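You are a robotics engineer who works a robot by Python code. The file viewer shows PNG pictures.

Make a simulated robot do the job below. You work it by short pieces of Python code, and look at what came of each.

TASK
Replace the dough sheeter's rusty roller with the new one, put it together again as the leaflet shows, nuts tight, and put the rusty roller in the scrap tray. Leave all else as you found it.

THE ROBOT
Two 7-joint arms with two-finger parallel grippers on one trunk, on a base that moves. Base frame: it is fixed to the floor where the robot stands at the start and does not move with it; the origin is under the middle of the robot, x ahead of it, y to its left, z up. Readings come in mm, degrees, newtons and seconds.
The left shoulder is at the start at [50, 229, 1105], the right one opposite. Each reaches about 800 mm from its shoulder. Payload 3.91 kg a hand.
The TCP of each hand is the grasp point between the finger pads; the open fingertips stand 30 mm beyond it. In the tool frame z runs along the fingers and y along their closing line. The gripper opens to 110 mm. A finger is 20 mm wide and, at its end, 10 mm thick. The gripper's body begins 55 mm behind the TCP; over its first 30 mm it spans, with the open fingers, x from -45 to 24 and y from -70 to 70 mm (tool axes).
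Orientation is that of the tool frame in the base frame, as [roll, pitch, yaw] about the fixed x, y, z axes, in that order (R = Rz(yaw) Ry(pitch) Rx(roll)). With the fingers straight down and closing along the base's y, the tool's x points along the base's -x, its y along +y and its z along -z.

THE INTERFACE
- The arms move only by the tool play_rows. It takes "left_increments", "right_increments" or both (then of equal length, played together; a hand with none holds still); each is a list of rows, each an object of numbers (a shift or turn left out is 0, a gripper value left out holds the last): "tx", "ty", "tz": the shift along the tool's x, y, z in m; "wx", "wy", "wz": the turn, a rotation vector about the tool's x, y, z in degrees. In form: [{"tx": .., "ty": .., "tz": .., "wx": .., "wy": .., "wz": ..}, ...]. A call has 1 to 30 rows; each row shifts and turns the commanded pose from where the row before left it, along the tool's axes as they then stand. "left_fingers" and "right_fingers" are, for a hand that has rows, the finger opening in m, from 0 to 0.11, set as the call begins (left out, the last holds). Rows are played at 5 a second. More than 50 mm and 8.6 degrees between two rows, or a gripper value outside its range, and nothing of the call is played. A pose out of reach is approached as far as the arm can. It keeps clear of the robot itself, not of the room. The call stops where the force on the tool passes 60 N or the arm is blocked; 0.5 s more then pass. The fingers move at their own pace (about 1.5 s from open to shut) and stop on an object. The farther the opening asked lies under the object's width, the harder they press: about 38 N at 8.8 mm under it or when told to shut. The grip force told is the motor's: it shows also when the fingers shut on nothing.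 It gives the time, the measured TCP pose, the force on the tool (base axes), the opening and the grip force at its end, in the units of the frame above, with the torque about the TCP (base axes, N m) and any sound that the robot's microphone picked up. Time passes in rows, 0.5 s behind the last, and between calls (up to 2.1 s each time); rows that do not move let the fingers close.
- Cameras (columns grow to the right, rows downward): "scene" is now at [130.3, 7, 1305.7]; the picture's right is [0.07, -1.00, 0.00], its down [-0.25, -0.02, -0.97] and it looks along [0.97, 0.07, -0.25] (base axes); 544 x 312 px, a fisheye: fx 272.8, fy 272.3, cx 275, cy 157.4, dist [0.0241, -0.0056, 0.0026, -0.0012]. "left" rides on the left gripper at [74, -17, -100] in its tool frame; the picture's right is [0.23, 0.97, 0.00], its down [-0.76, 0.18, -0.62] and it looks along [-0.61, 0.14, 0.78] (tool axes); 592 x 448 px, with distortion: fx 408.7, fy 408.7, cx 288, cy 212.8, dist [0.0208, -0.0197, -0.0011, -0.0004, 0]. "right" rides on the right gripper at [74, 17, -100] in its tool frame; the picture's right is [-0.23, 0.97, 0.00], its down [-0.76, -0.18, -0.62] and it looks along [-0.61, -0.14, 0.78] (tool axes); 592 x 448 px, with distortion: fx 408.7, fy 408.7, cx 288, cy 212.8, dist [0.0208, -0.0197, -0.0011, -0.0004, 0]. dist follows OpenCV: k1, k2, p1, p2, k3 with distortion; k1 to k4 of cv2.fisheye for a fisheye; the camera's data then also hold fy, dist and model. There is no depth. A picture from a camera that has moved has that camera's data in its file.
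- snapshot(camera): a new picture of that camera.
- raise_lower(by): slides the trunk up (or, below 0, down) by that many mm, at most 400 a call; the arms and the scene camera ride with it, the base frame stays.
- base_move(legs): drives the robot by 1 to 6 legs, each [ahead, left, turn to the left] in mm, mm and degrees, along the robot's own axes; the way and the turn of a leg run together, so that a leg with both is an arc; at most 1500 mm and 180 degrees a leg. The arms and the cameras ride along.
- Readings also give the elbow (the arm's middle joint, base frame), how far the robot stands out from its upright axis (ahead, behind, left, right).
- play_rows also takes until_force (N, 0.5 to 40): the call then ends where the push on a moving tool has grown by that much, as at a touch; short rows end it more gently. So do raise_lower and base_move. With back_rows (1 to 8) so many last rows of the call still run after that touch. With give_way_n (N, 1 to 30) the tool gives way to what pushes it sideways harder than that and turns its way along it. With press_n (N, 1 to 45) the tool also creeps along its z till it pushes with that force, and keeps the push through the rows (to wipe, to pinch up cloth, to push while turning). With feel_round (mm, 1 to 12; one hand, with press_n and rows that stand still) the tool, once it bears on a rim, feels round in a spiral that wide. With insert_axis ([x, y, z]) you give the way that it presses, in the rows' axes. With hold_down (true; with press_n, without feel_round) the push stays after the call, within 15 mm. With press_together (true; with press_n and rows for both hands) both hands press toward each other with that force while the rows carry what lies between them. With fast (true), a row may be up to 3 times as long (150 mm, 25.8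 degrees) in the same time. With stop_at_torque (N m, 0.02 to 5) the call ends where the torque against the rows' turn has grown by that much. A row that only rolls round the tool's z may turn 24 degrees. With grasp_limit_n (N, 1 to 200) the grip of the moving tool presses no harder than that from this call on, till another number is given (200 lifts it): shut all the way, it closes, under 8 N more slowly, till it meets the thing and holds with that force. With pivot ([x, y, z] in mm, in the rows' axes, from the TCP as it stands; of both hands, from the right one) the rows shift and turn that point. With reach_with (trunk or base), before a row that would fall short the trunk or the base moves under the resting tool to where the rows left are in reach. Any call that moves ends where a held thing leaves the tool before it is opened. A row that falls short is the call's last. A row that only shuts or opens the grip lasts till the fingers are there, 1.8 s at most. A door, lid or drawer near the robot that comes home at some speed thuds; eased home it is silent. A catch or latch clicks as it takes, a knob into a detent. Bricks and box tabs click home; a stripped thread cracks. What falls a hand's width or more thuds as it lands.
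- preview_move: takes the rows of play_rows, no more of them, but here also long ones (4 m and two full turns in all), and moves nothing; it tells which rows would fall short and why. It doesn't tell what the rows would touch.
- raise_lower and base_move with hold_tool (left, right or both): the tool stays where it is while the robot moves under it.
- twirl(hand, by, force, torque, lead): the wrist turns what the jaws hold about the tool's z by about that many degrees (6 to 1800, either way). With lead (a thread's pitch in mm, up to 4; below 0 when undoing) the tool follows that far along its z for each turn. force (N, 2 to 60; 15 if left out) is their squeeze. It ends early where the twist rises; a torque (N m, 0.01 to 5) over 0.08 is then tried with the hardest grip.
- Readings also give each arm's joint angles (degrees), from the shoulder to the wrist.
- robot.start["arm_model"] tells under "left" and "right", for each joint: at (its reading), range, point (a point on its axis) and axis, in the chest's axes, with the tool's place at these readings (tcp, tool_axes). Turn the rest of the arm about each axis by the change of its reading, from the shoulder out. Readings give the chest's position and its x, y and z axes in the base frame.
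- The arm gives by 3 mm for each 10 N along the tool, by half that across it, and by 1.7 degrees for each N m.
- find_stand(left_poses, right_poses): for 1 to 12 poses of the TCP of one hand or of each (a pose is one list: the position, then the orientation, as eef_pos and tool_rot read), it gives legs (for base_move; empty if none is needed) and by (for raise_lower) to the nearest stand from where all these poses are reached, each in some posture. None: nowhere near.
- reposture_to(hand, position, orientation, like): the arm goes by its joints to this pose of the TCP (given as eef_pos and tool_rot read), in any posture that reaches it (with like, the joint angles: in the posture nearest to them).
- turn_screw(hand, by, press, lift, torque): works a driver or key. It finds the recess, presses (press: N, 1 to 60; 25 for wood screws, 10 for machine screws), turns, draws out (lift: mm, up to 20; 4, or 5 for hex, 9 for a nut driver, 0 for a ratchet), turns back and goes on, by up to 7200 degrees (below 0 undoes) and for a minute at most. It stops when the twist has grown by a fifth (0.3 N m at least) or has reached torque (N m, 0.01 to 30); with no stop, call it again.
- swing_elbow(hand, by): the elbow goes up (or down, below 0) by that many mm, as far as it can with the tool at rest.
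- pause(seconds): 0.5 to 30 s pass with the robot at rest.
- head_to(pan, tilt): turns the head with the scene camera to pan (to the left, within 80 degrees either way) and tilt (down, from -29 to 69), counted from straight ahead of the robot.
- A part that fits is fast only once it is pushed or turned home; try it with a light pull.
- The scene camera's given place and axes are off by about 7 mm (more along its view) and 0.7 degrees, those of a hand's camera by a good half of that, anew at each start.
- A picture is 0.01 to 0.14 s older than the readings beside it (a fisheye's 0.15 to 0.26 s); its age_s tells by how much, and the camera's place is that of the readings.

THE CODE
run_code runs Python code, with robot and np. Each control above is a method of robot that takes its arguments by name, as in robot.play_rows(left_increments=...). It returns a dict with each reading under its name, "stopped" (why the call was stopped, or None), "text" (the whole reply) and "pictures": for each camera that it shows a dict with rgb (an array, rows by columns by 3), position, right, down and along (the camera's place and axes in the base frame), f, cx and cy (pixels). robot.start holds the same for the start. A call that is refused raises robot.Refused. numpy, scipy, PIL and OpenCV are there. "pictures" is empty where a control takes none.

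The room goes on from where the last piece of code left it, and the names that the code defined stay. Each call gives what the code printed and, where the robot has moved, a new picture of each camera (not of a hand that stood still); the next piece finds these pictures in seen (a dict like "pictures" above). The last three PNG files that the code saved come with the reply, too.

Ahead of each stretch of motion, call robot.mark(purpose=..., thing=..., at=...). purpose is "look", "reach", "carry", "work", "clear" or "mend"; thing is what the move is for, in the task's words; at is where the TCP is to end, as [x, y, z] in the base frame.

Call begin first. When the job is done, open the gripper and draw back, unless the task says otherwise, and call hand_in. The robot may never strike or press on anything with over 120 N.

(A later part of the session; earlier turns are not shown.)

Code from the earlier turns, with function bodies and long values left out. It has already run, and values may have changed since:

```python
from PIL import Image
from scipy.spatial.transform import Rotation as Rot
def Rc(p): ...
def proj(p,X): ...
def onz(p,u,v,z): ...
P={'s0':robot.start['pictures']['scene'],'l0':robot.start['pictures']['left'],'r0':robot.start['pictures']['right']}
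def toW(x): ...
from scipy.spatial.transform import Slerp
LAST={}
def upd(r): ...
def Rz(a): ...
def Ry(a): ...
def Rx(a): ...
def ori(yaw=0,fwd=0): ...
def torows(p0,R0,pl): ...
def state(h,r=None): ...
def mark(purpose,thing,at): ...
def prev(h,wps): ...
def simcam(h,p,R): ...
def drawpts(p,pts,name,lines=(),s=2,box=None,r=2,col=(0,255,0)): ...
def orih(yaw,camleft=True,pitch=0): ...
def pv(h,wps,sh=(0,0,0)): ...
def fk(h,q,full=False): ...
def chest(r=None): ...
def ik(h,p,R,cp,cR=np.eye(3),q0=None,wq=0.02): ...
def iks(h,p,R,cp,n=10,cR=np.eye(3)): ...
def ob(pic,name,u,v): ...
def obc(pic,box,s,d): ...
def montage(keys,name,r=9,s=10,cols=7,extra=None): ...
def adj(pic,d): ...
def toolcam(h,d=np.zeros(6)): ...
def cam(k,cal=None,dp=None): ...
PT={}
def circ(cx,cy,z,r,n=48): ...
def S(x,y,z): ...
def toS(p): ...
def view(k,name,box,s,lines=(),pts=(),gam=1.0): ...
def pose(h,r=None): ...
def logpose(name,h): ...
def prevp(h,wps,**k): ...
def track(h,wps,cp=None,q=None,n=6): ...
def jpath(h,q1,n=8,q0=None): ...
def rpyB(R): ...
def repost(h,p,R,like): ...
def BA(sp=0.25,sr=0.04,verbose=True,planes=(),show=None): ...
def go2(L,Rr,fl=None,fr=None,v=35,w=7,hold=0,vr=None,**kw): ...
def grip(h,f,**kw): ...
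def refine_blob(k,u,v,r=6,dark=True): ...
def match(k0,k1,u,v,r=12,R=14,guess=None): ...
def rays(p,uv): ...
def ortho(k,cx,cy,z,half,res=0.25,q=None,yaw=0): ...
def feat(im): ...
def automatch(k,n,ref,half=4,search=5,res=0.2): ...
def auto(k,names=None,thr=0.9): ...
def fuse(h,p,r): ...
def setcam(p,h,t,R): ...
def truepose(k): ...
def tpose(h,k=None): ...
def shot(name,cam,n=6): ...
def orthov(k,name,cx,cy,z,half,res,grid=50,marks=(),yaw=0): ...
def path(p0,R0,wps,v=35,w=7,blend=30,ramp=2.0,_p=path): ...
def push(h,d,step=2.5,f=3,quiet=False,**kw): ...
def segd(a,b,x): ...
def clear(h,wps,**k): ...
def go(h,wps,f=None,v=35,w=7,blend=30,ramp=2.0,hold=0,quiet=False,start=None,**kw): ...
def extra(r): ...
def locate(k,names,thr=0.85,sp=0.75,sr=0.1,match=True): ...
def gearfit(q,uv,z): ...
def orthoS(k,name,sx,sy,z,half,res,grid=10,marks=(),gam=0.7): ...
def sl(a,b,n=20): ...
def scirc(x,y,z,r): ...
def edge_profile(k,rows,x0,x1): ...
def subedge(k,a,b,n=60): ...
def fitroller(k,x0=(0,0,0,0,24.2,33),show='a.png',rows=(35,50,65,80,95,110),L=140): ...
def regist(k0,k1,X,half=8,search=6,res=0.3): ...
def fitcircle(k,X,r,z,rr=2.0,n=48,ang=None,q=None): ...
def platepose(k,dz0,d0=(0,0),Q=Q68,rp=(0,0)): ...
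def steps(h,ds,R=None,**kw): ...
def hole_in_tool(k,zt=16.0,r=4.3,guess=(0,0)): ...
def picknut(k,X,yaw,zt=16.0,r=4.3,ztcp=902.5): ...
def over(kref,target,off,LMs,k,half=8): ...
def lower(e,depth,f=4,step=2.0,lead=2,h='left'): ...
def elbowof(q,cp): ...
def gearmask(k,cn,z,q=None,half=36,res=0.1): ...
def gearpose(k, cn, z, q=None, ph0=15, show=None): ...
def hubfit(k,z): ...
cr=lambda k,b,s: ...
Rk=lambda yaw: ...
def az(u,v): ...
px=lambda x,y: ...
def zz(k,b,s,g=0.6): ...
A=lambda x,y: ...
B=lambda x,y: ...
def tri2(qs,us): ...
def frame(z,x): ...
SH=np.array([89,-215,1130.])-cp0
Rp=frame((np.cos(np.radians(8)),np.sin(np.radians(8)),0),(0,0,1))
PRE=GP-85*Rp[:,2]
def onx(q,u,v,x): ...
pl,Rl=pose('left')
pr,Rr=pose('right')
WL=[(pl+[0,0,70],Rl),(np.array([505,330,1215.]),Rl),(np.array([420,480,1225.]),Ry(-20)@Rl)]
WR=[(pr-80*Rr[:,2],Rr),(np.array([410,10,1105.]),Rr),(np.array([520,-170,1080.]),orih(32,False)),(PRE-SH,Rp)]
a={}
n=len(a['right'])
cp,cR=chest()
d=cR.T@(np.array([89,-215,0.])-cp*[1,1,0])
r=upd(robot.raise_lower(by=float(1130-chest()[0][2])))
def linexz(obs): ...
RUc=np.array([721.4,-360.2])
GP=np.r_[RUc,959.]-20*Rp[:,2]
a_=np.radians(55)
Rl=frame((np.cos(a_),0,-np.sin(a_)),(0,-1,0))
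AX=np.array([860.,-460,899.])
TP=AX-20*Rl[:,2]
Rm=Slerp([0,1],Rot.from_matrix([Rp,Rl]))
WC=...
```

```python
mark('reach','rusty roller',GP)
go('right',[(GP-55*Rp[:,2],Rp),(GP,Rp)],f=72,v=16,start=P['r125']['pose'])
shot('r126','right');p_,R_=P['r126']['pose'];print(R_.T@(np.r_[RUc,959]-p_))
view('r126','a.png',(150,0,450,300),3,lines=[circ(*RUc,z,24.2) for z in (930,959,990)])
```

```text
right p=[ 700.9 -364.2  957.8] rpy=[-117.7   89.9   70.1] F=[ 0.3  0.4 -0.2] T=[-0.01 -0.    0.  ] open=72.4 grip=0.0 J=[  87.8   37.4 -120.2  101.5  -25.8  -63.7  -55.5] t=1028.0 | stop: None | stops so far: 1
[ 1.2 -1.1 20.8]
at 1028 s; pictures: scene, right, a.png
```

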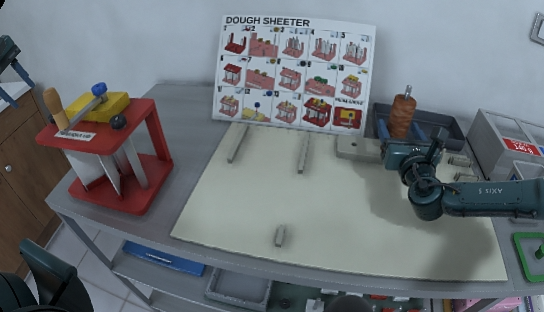

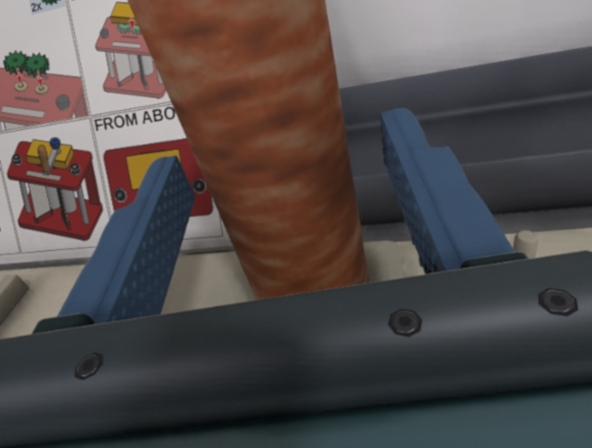

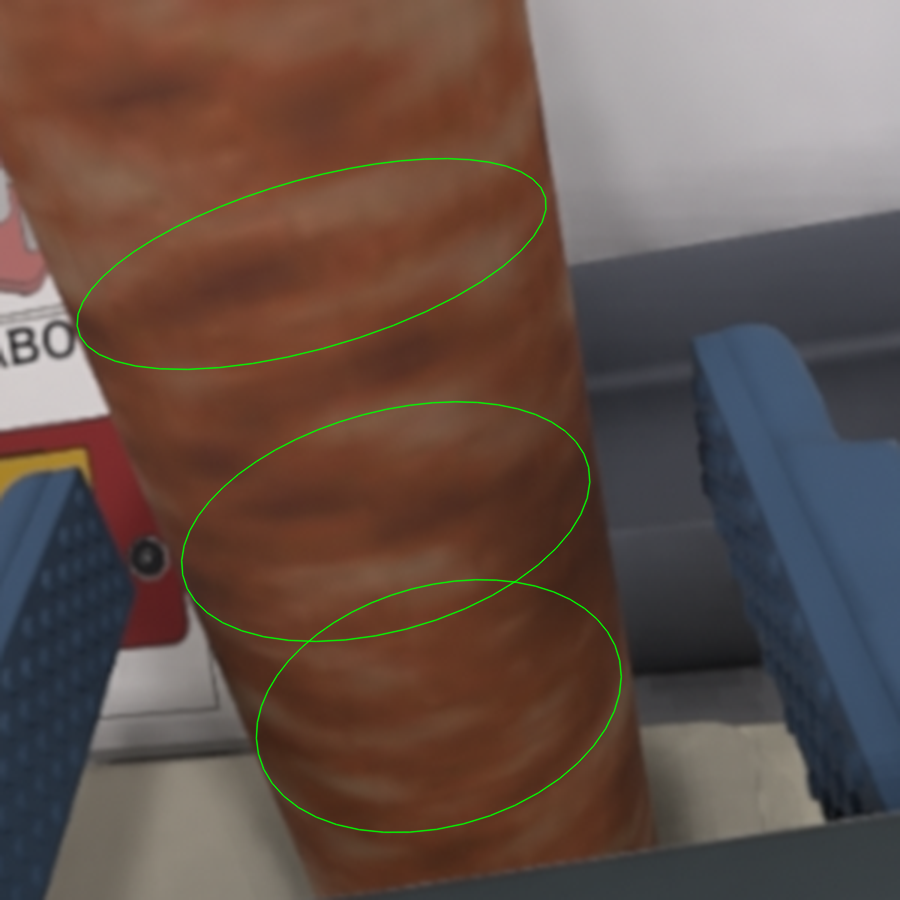

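```python
go('right',[p_+R_@[0,-0.7,0]],f=30,hold=5,start=(p_,R_))
shot('r127','right')
mark('carry','rusty roller',TP)
p_,R_=P['r127']['pose']
go('right',[(p_+[0,0,45],R_)],v=12,start=(p_,R_),hold=2)
shot('r128','right');Image.fromarray(np.hstack([P['r127']['rgb'],P['r128']['rgb']])).save('a.png')
```

```text
right p=[ 700.9 -363.8  958.1] rpy=[-126.4   89.9   61.4] F=[ 0.7  2.1 -1.2] T=[0.01 0.02 0.02] open=48.7 grip=37.6 J=[  87.9   37.4 -120.1  101.5  -25.8  -63.6  -55.6] t=1029.7 | stop: None | stops so far: 1
right p=[ 701.5 -363.5 1003.2] rpy=[-21.   89.7 166.9] F=[-0.2  1.  -8.5] T=[-0.04  0.17 -0.02] open=48.7 grip=37.9 J=[  93.1   39.7 -118.   105.8  -19.6  -61.9  -60.7] t=1032.0 | stop: None | stops so far: 1
at 1032 s; pictures: scene, right, a.png
```

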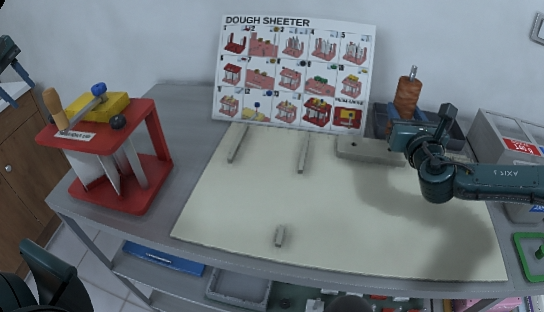

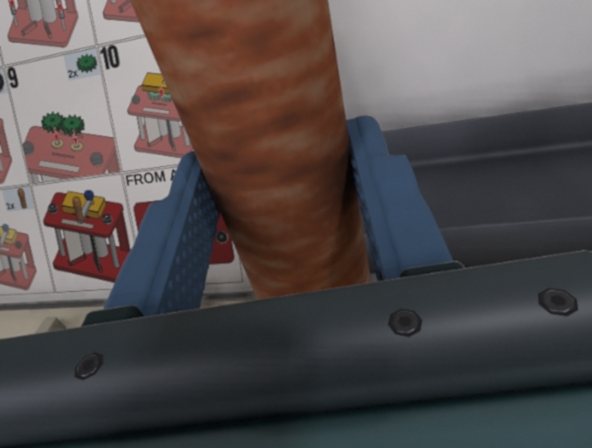

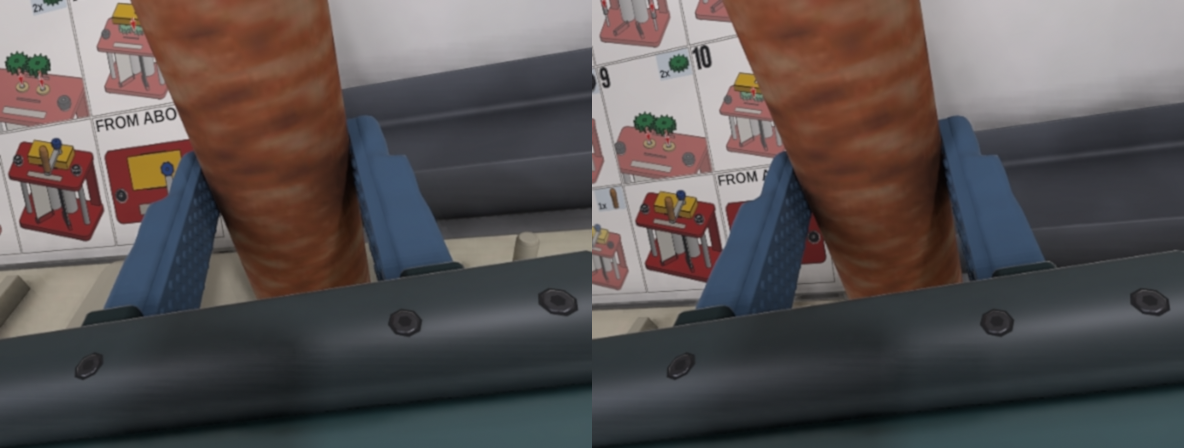

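```python
WC=[(np.array([722,-420,1040.]),Rm(0.5).as_matrix()),(np.array([800,-460,1015.]),Rl),(TP+[0,0,70],Rl),(TP+[0,0,38],Rl)]
go('right',WC,v=25,w=6.5,hold=2)
shot('r129','right');shot('s129','scene');p_,R_=P['r129']['pose'];ax=p_+20*R_[:,2];print(ax)
tray=[[(x,y,901) for x,y in[(798,-339),(925,-339),(925,-470),(925,-604),(798,-604),(798,-470),(798,-339)]]]
view('r129','a.png',(0,0,592,330),2,gam=0.7,lines=tray)
view('s129','b.png',(350,70,490,180),7,gam=0.7,lines=tray+[[ax+s*R_[:,0] for s in(-84,102)]])
```

```text
right p=[ 848.4 -459.1  954.7] rpy=[-35.4   0.4  90.2] F=[ 0.8  0.2 -8.5] T=[ 0.02  0.07 -0.02] open=48.7 grip=38.1 J=[ 86.5  15.5 -84.5  28.9  74.8 -55.  -74.1] t=1037.4 | stop: None | stops so far: 1
[ 860.  -459.1  938.4]
at 1037 s; pictures: scene, right, a.png, b.png
```

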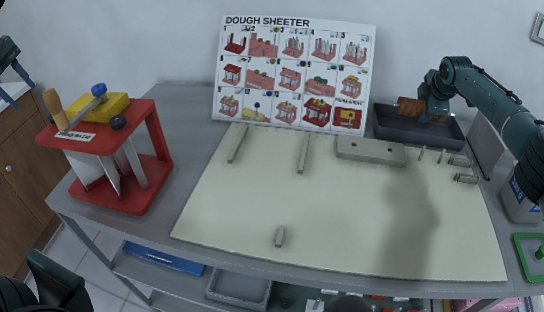

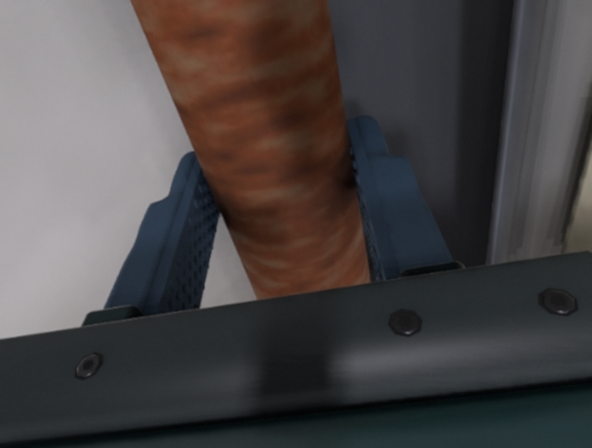

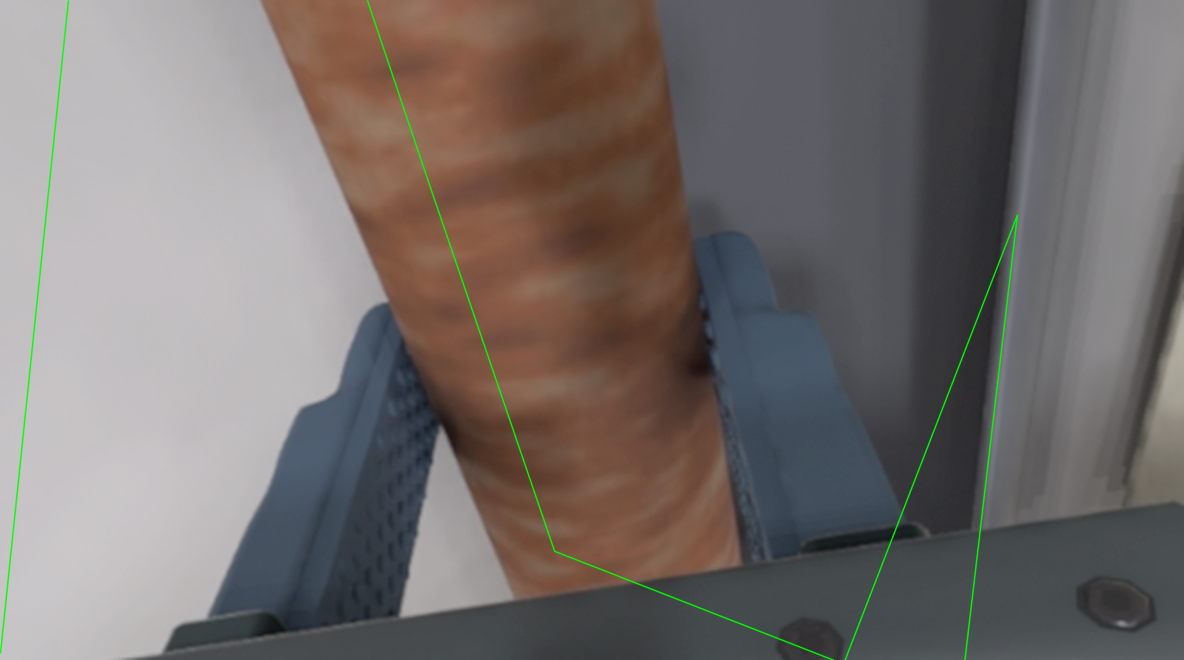

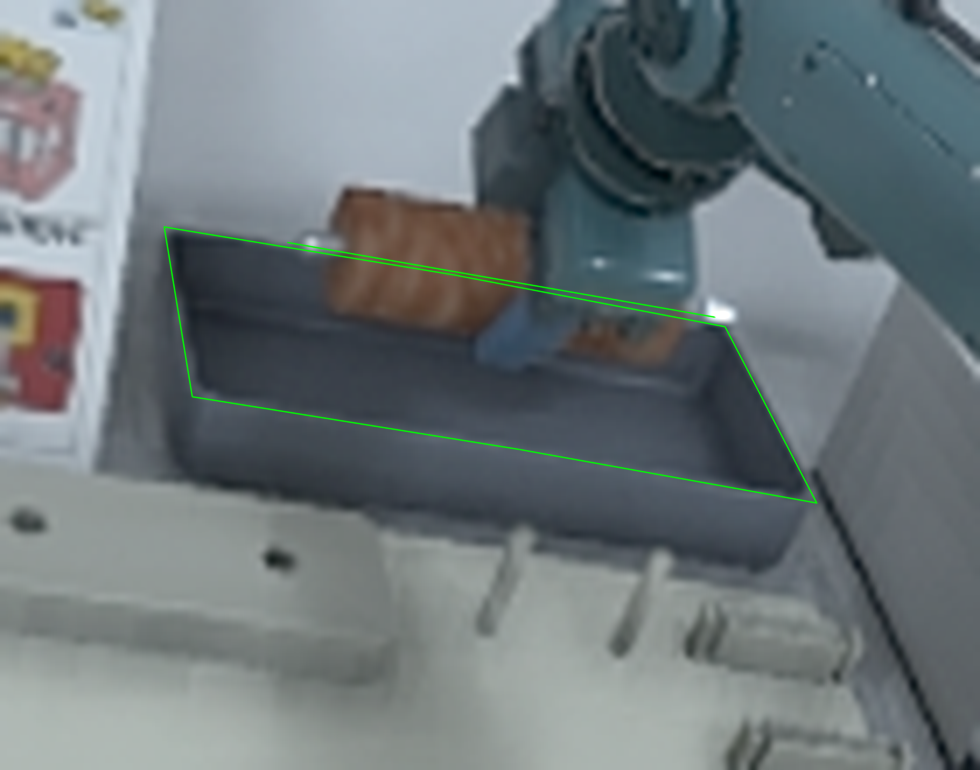

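```python
r=steps('right',[(0,0,-z) for z in np.r_[np.arange(4,33,4),np.arange(34,51,2)]],until_force=4)
shot('r130','right');shot('s130','scene');p_,R_=P['r130']['pose'];ax=p_+20*R_[:,2];print(ax)
view('r130','a.png',(0,0,592,330),2,gam=0.6)
view('s130','b.png',(350,70,490,180),7,gam=0.7,lines=tray)
```

```text
right p=[ 848.  -458.8  908.4] rpy=[-35.3   0.3  90.2] F=[-0.1  0.  -4.4] T=[ 0.03  0.13 -0.01] open=48.7 grip=37.8 J=[ 82.   13.8 -83.5  25.6  73.7 -50.5 -75.2] t=1041.6 | stop: stopped in row 17 (right hand): the force on the tool changed by as much as was asked; the commanded pose now lies on the row's line, as far along as the tool got stops so far: 1
[ 859.6 -458.9  892.1]
at 1042 s; pictures: scene, right, a.png, b.png
```

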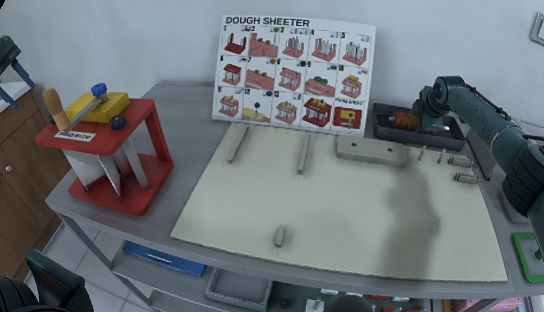

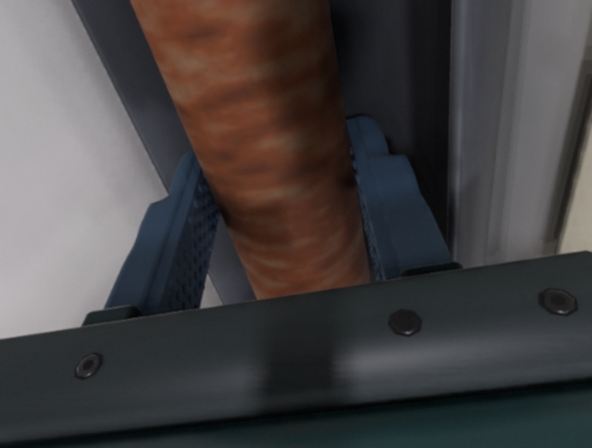

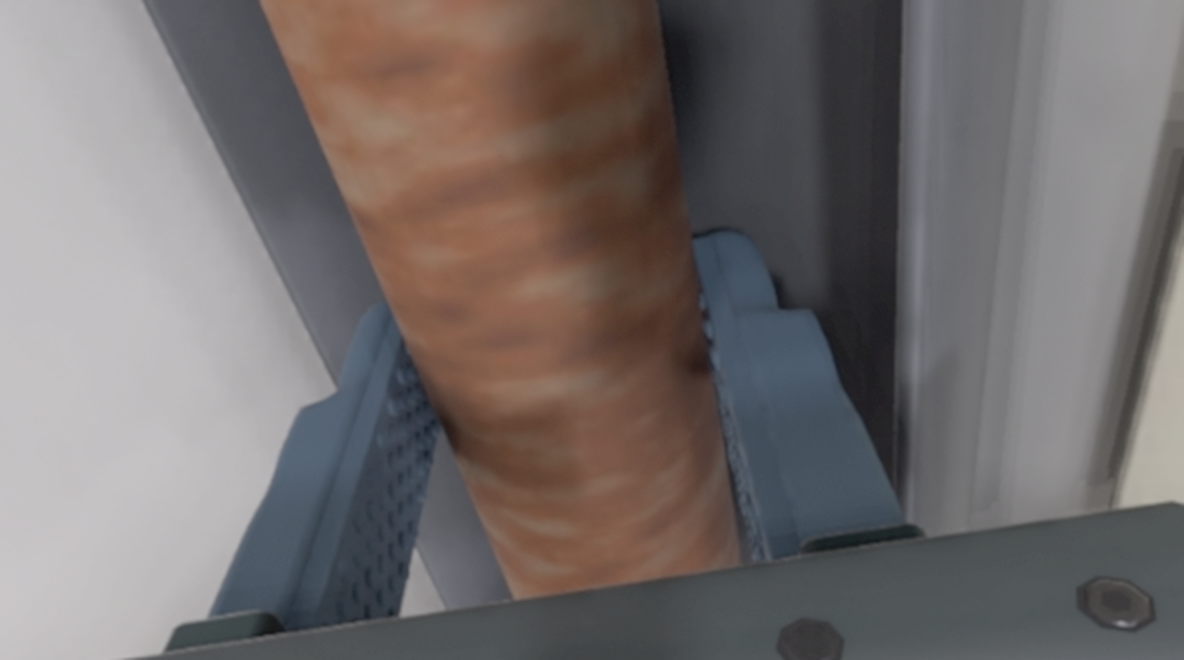

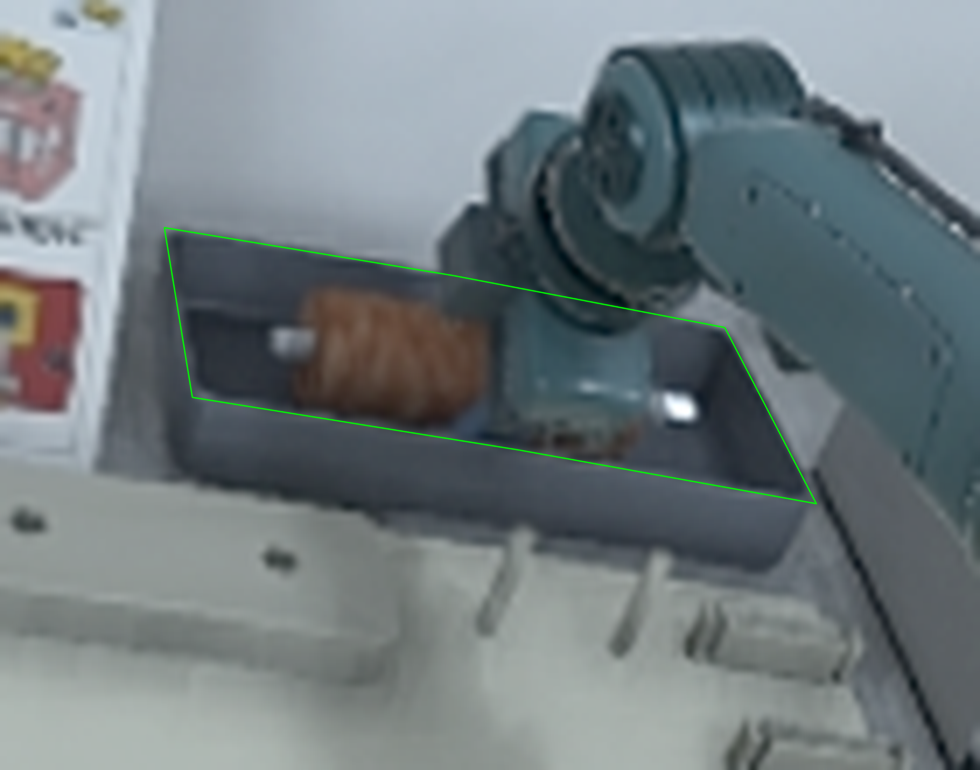

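```python
mark('clear','rusty roller',np.array([600,-470,1090.]))
r=steps('right',[(1,0,1.2)]*5,right_fingers=0.057)
shot('r131','right');view('r131','a.png',(0,0,592,330),2,gam=0.6)
p_,R_=P['r131']['pose']
WO=[(p_-75*R_[:,2],R_),(np.array([730,-465,1040.]),R_),(np.array([600,-470,1080.]),R_)]
track('right',WO,n=3);prevp('right',WO)
```

```text
right p=[ 847.5 -458.3  910.5] rpy=[-35.3   0.3  90.2] F=[-1.2  0.1  2. ] T=[-0.    0.04  0.  ] open=56.6 grip=0.0 J=[ 82.2  12.7 -83.1  23.6  74.2 -50.5 -76.5] t=1042.6 | stop: None stops so far: 1
0 [ 827.5 -458.2  938.8] [ 84.5  22.3 -85.1  42.8  70.2 -55.5 -65.2] err 0.1 elbow [ 429.9 -543.4 1105.8]
3 [ 757.4 -462.5 1014.8] [ 91.3  38.  -85.   73.5  67.9 -67.4 -51.4] err 0.0 elbow [ 393.3 -619.3 1139.9]
6 [ 666.3 -467.5 1059.6] [ 96.   51.1 -83.2  98.5  69.2 -77.1 -41.6] err 0.0 elbow [ 345.5 -673.1 1156.8]
8 [ 600. -470. 1080.] [ 98.9  59.  -81.1 113.2  72.  -82.7 -35.9] err 0.0 elbow [ 310.9 -699.7 1162.8]
11 every row is in reach
at 1043 s; pictures: scene, right, a.png
```

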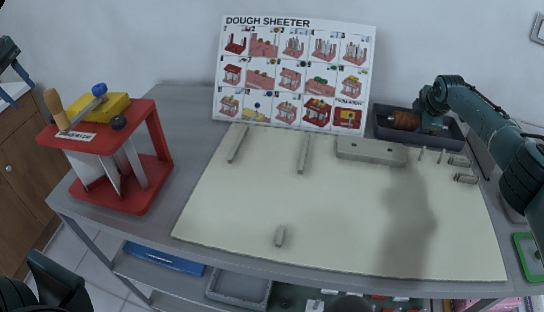

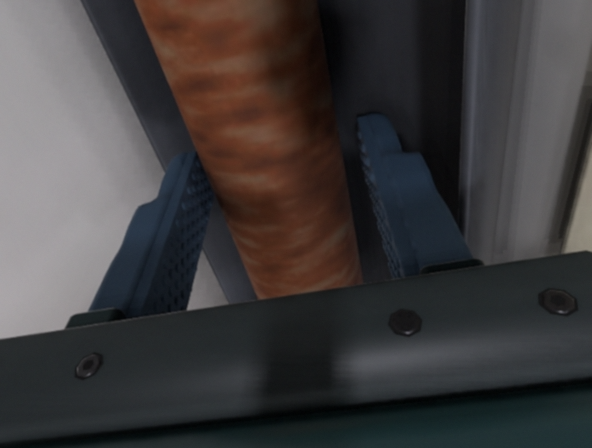

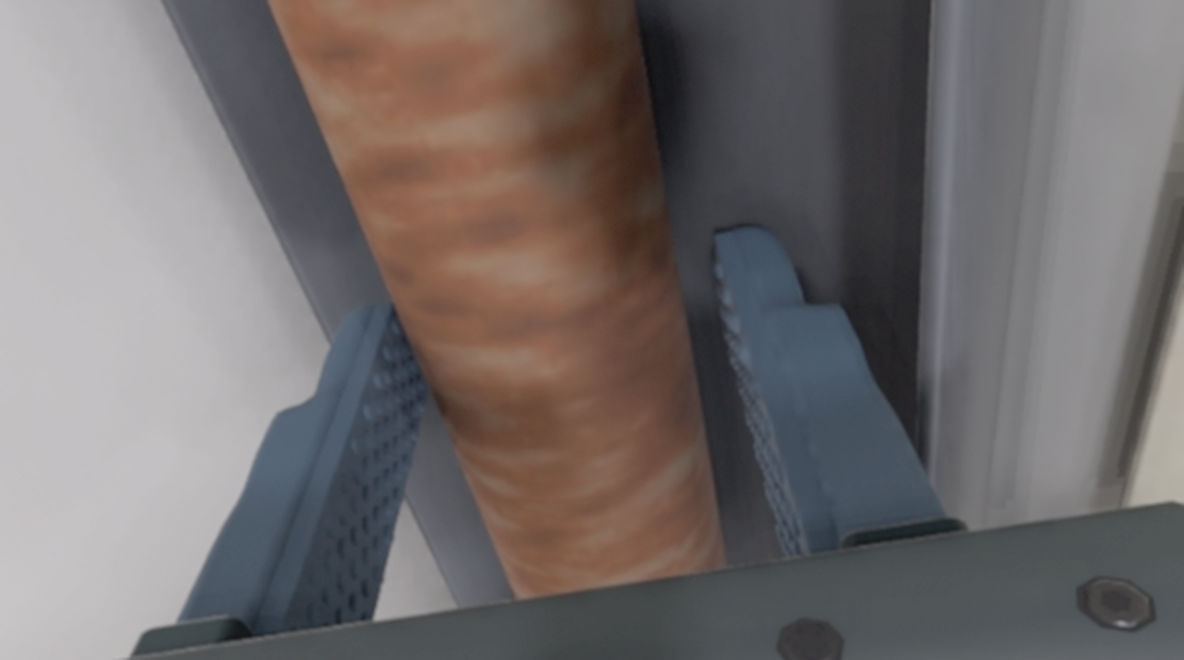

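```python
WO=[(p_-75*R_[:,2],R_),(np.array([730,-465,1040.]),R_),(np.array([610,-500,1090.]),R_)]
go('right',WO,v=28,ramp=3,hold=2)
shot('s132','scene',n=10);shot('r132','right')
view('s132','a.png',(350,70,490,180),7,gam=0.7,lines=tray)
Image.fromarray(zz('s132',(20,60,200,230),5,0.8)).save('b.png')
print(state('left'))
```

```text
right p=[ 611.8 -501.4 1088.1] rpy=[-35.3   0.3  90.2] F=[ 0.6 -0.3  0.1] T=[-0.01 -0.   -0.02] open=56.7 grip=0.1 J=[100.   61.6 -81.4 109.2  74.1 -81.  -42.5] t=1046.7 | stop: None | stops so far: 1
left p=[ 459.7  414.4 1140.1] rpy=[-19.5  -4.8  76.7] F=[0.1 0.2 0.6] T=[-0.02  0.   -0.02] open=45.9 grip=0.0 J=[ 111.8   88.1  -74.9   74.5  -94.6  106.2 -118.3] t=1046.7
at 1047 s; pictures: scene, right, a.png, b.png
```

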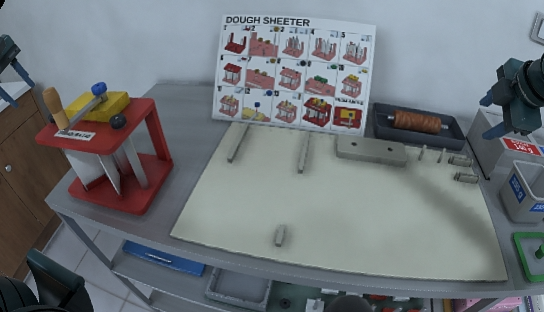

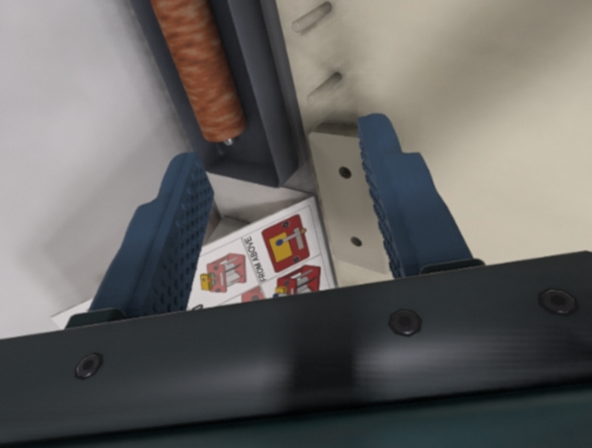

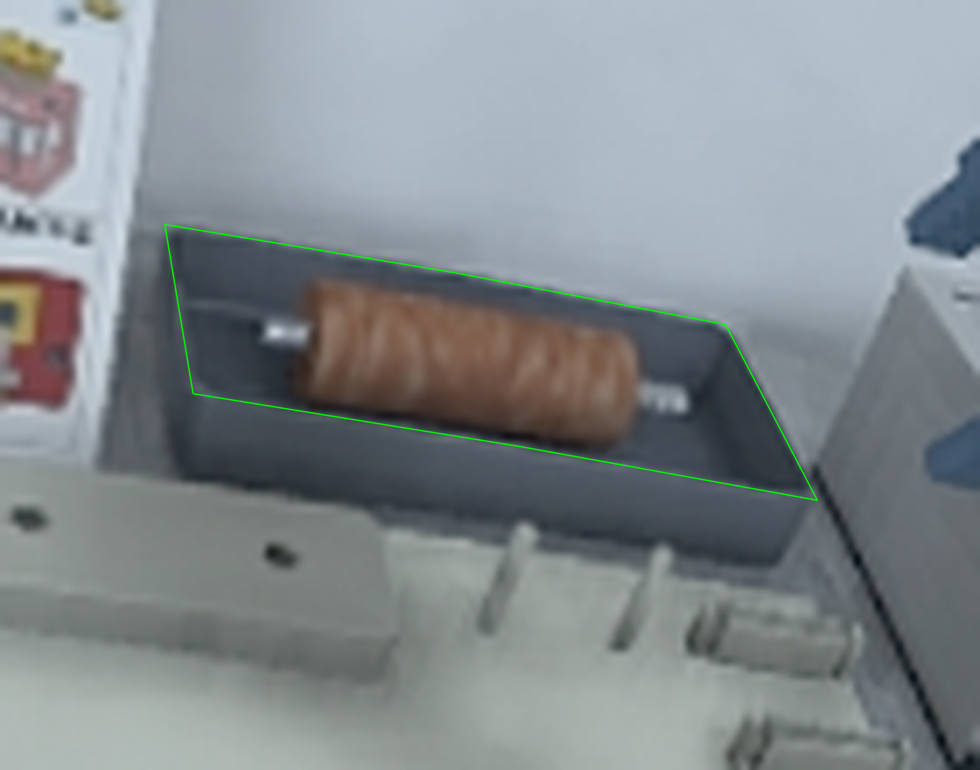

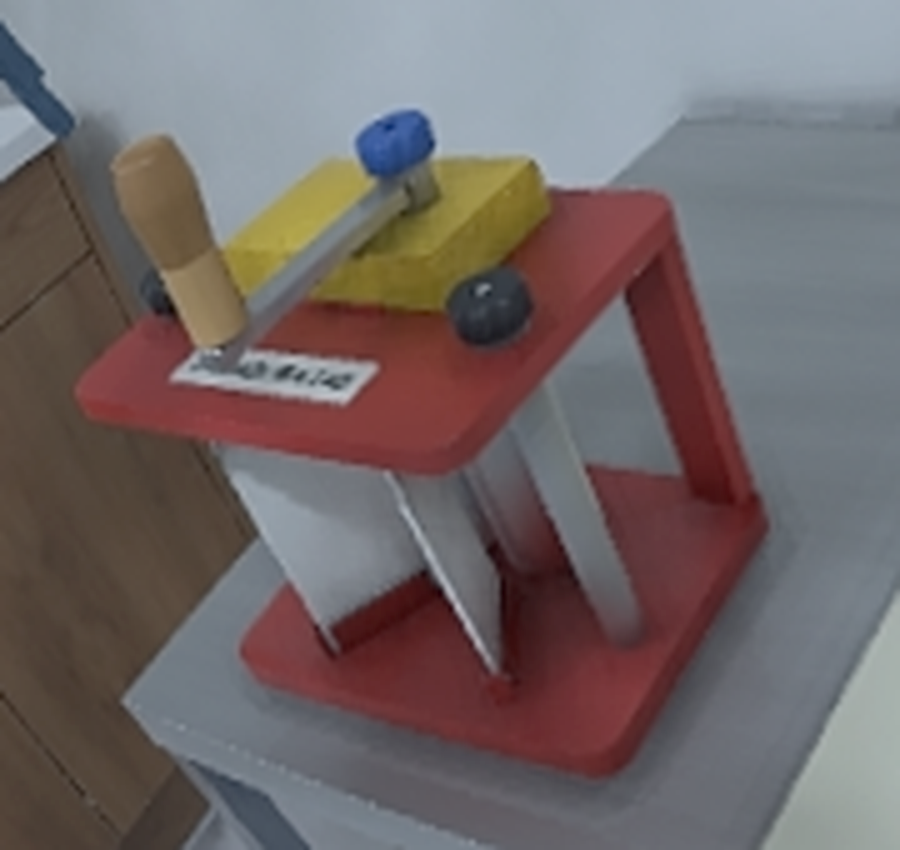

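```python
r=upd(robot.pause(seconds=2));print(extra(r))
shot('s133','scene',n=10);shot('r133','right')
print('roller moved px',np.abs(P['r133']['rgb'].astype(int)-P['r132']['rgb'])[0:150,140:270].mean())
def shview(k):
    q=cam(k);u=proj(q,np.array([500,245,1000.]))[0];b=(int(u[0]-80),int(u[1]-85),int(u[0]+80),int(u[1]+85));return zz(k,b,4,0.8)
for k in ('s3','s4','s5','s6','s8','s20','s22'): print(k,cam(k)['position'])
Image.fromarray(np.hstack([shview('s4'),shview('s124')])).save('a.png')
Image.fromarray(np.vstack([np.array(Image.fromarray(P[k]['rgb']).resize((1088,624),Image.LANCZOS)) for k in ('s1','s133')])).save('b.png')
q=cam('s133');view('s133','c.png',(20,60,200,230),5,gam=0.8,pts=[PT[n] for n in ('blue','covFL','covFR','covBR','labFL','labFR','nutR')])
```

```text
stops so far: 1
roller moved px 1.5195555555555555
s3 [ 119.4    0.6 1427.8]
s4 [ 119.3    0.7 1427.6]
s5 [  88.7    0.8 1392.4]
s6 [ 117.6   19.5 1427.7]
s8 [ 161.9   19.3 1367.8]
s20 [ 161.3 -129.5 1366.2]
s22 [ 161.3 -129.7 1362.6]
at 1049 s; pictures: scene, a.png, b.png, c.png
```

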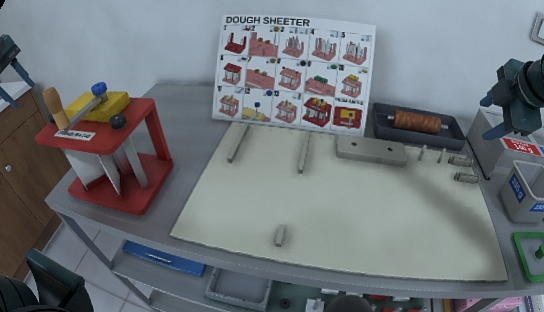

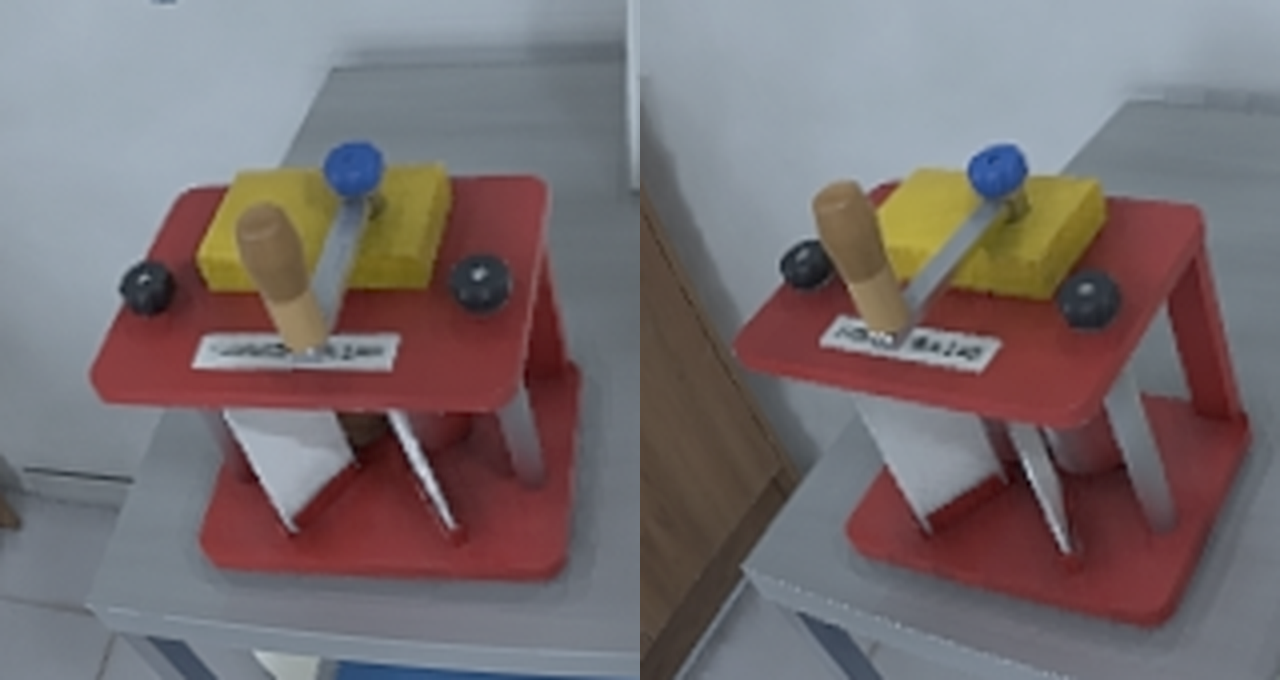

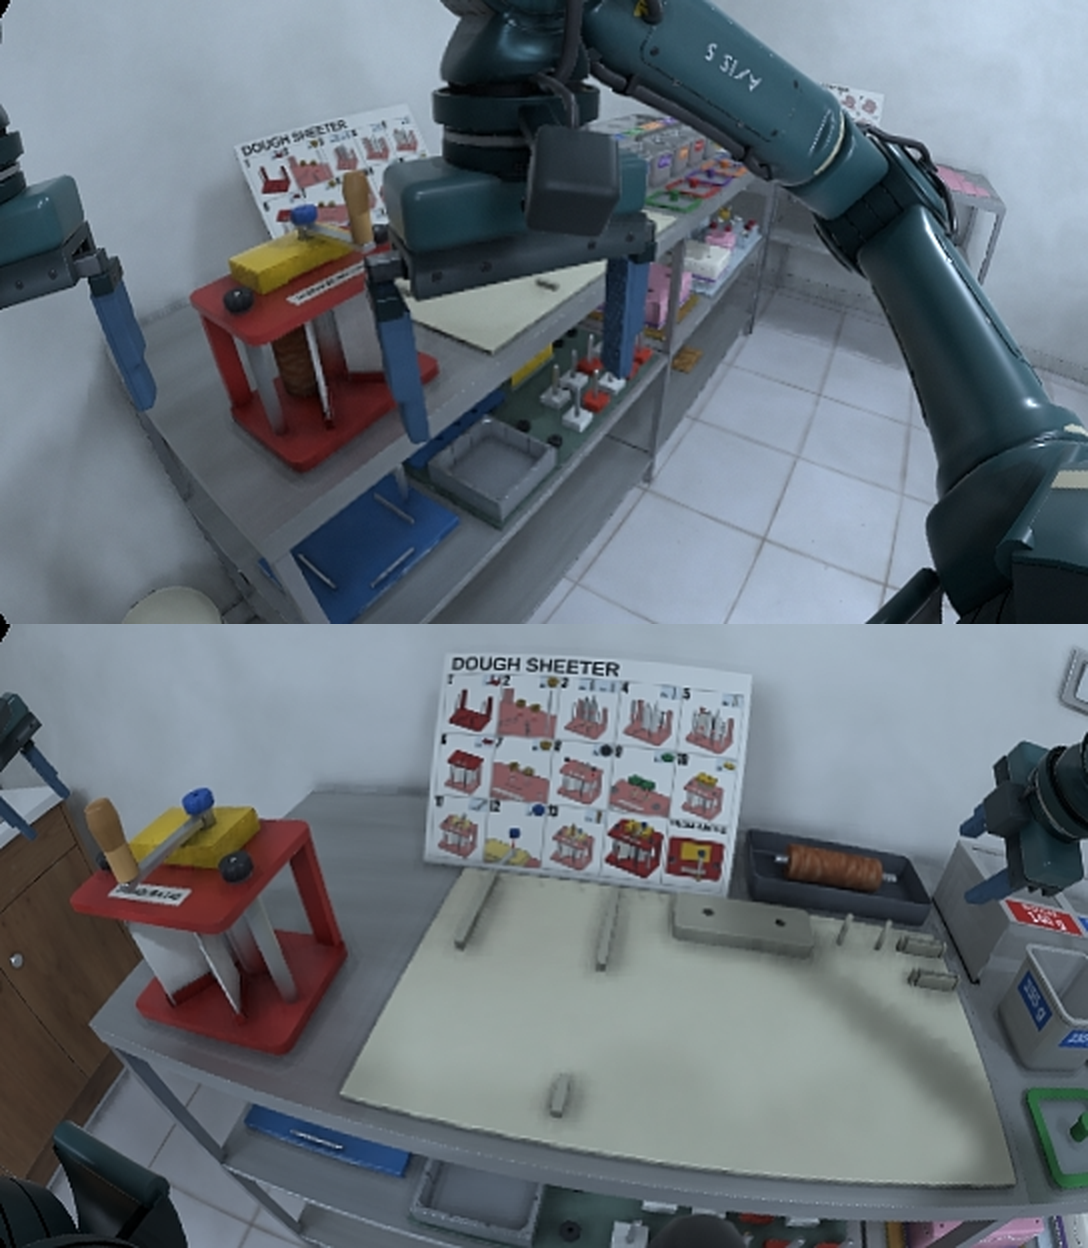

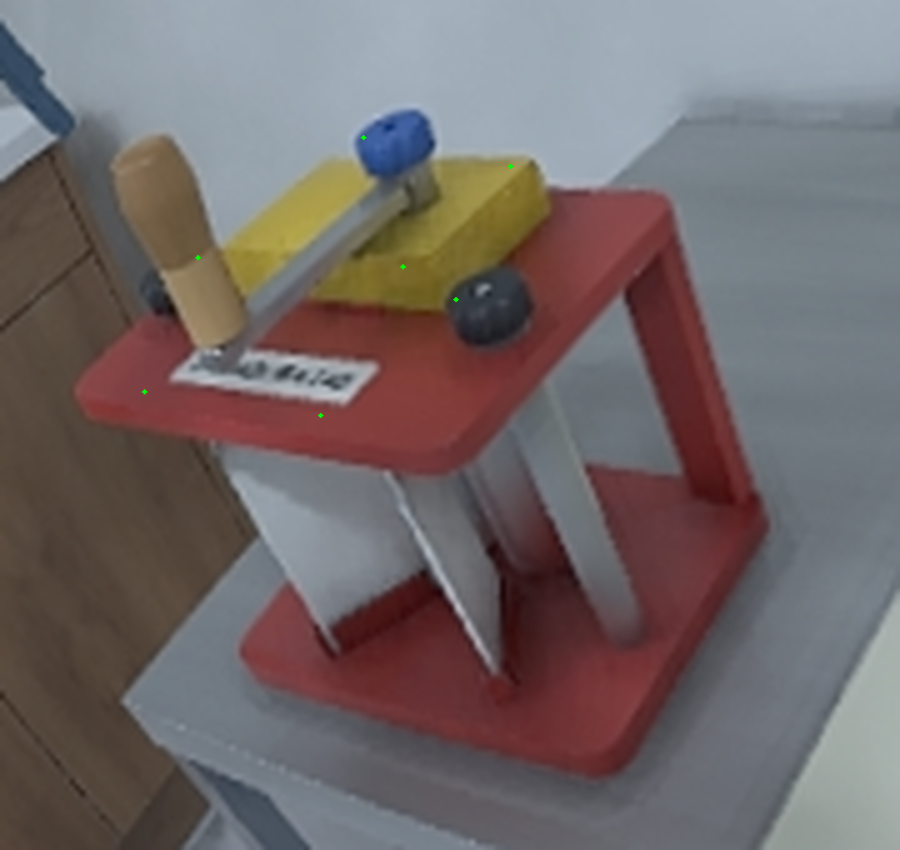

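```python
ims=[]
for k in ('s22','s81','s124','s133'):
    q=cam(k);u=proj(q,np.array([500,245,1000.]))[0];b=(int(u[0]-75),int(u[1]-80),int(u[0]+85),int(u[1]+100));b=(max(b[0],0),b[1],max(b[0],0)+160,b[3])
    view(k,'t.png',b,3,gam=0.8,pts=[PT[n] for n in ('labFL','labFR','nutR')]+[np.array([405,55,868.])]);ims.append(np.array(Image.open('t.png').convert('RGB')))
Image.fromarray(np.vstack([np.hstack(ims[:2]),np.hstack(ims[2:])])).save('a.png')
import os;os.remove('t.png')
```

```text
at 1049 s; pictures: a.png
```

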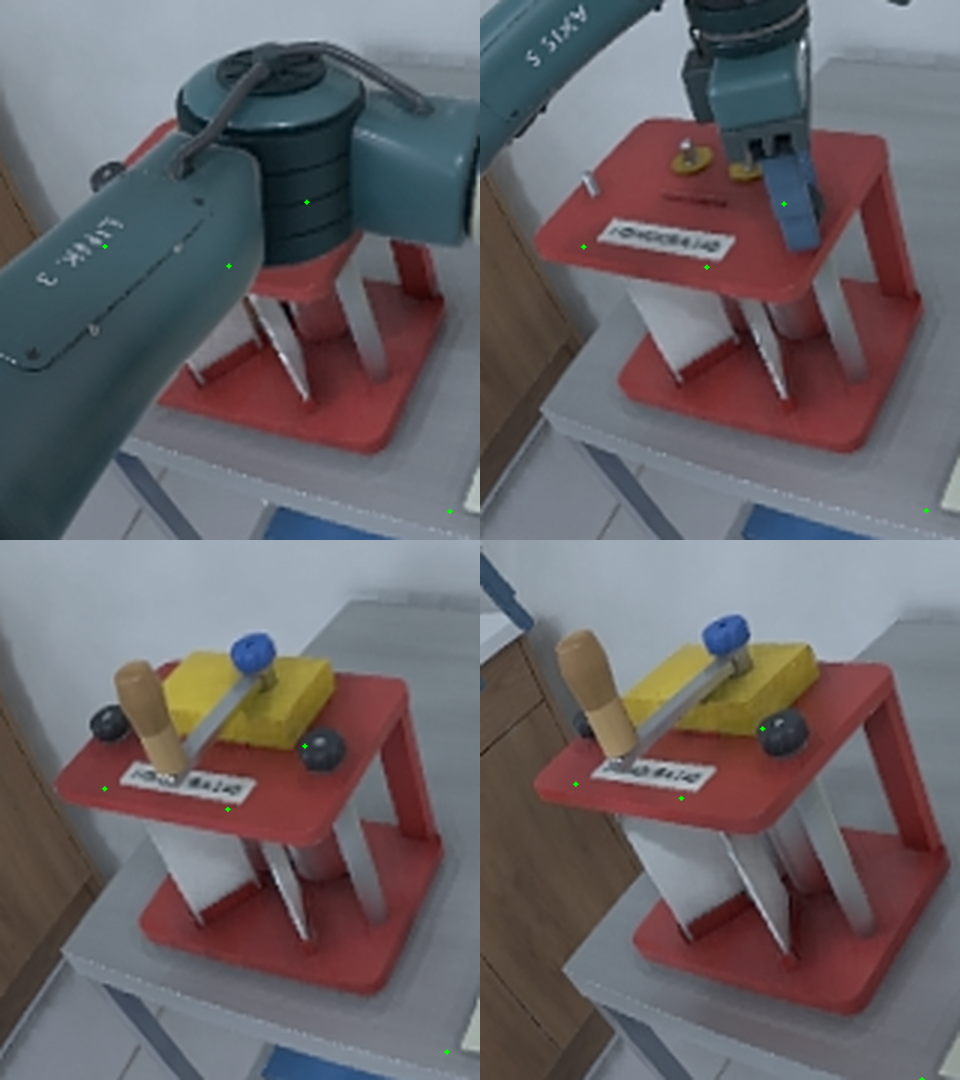

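Request:
hand_in()

```text
Handed in.
```

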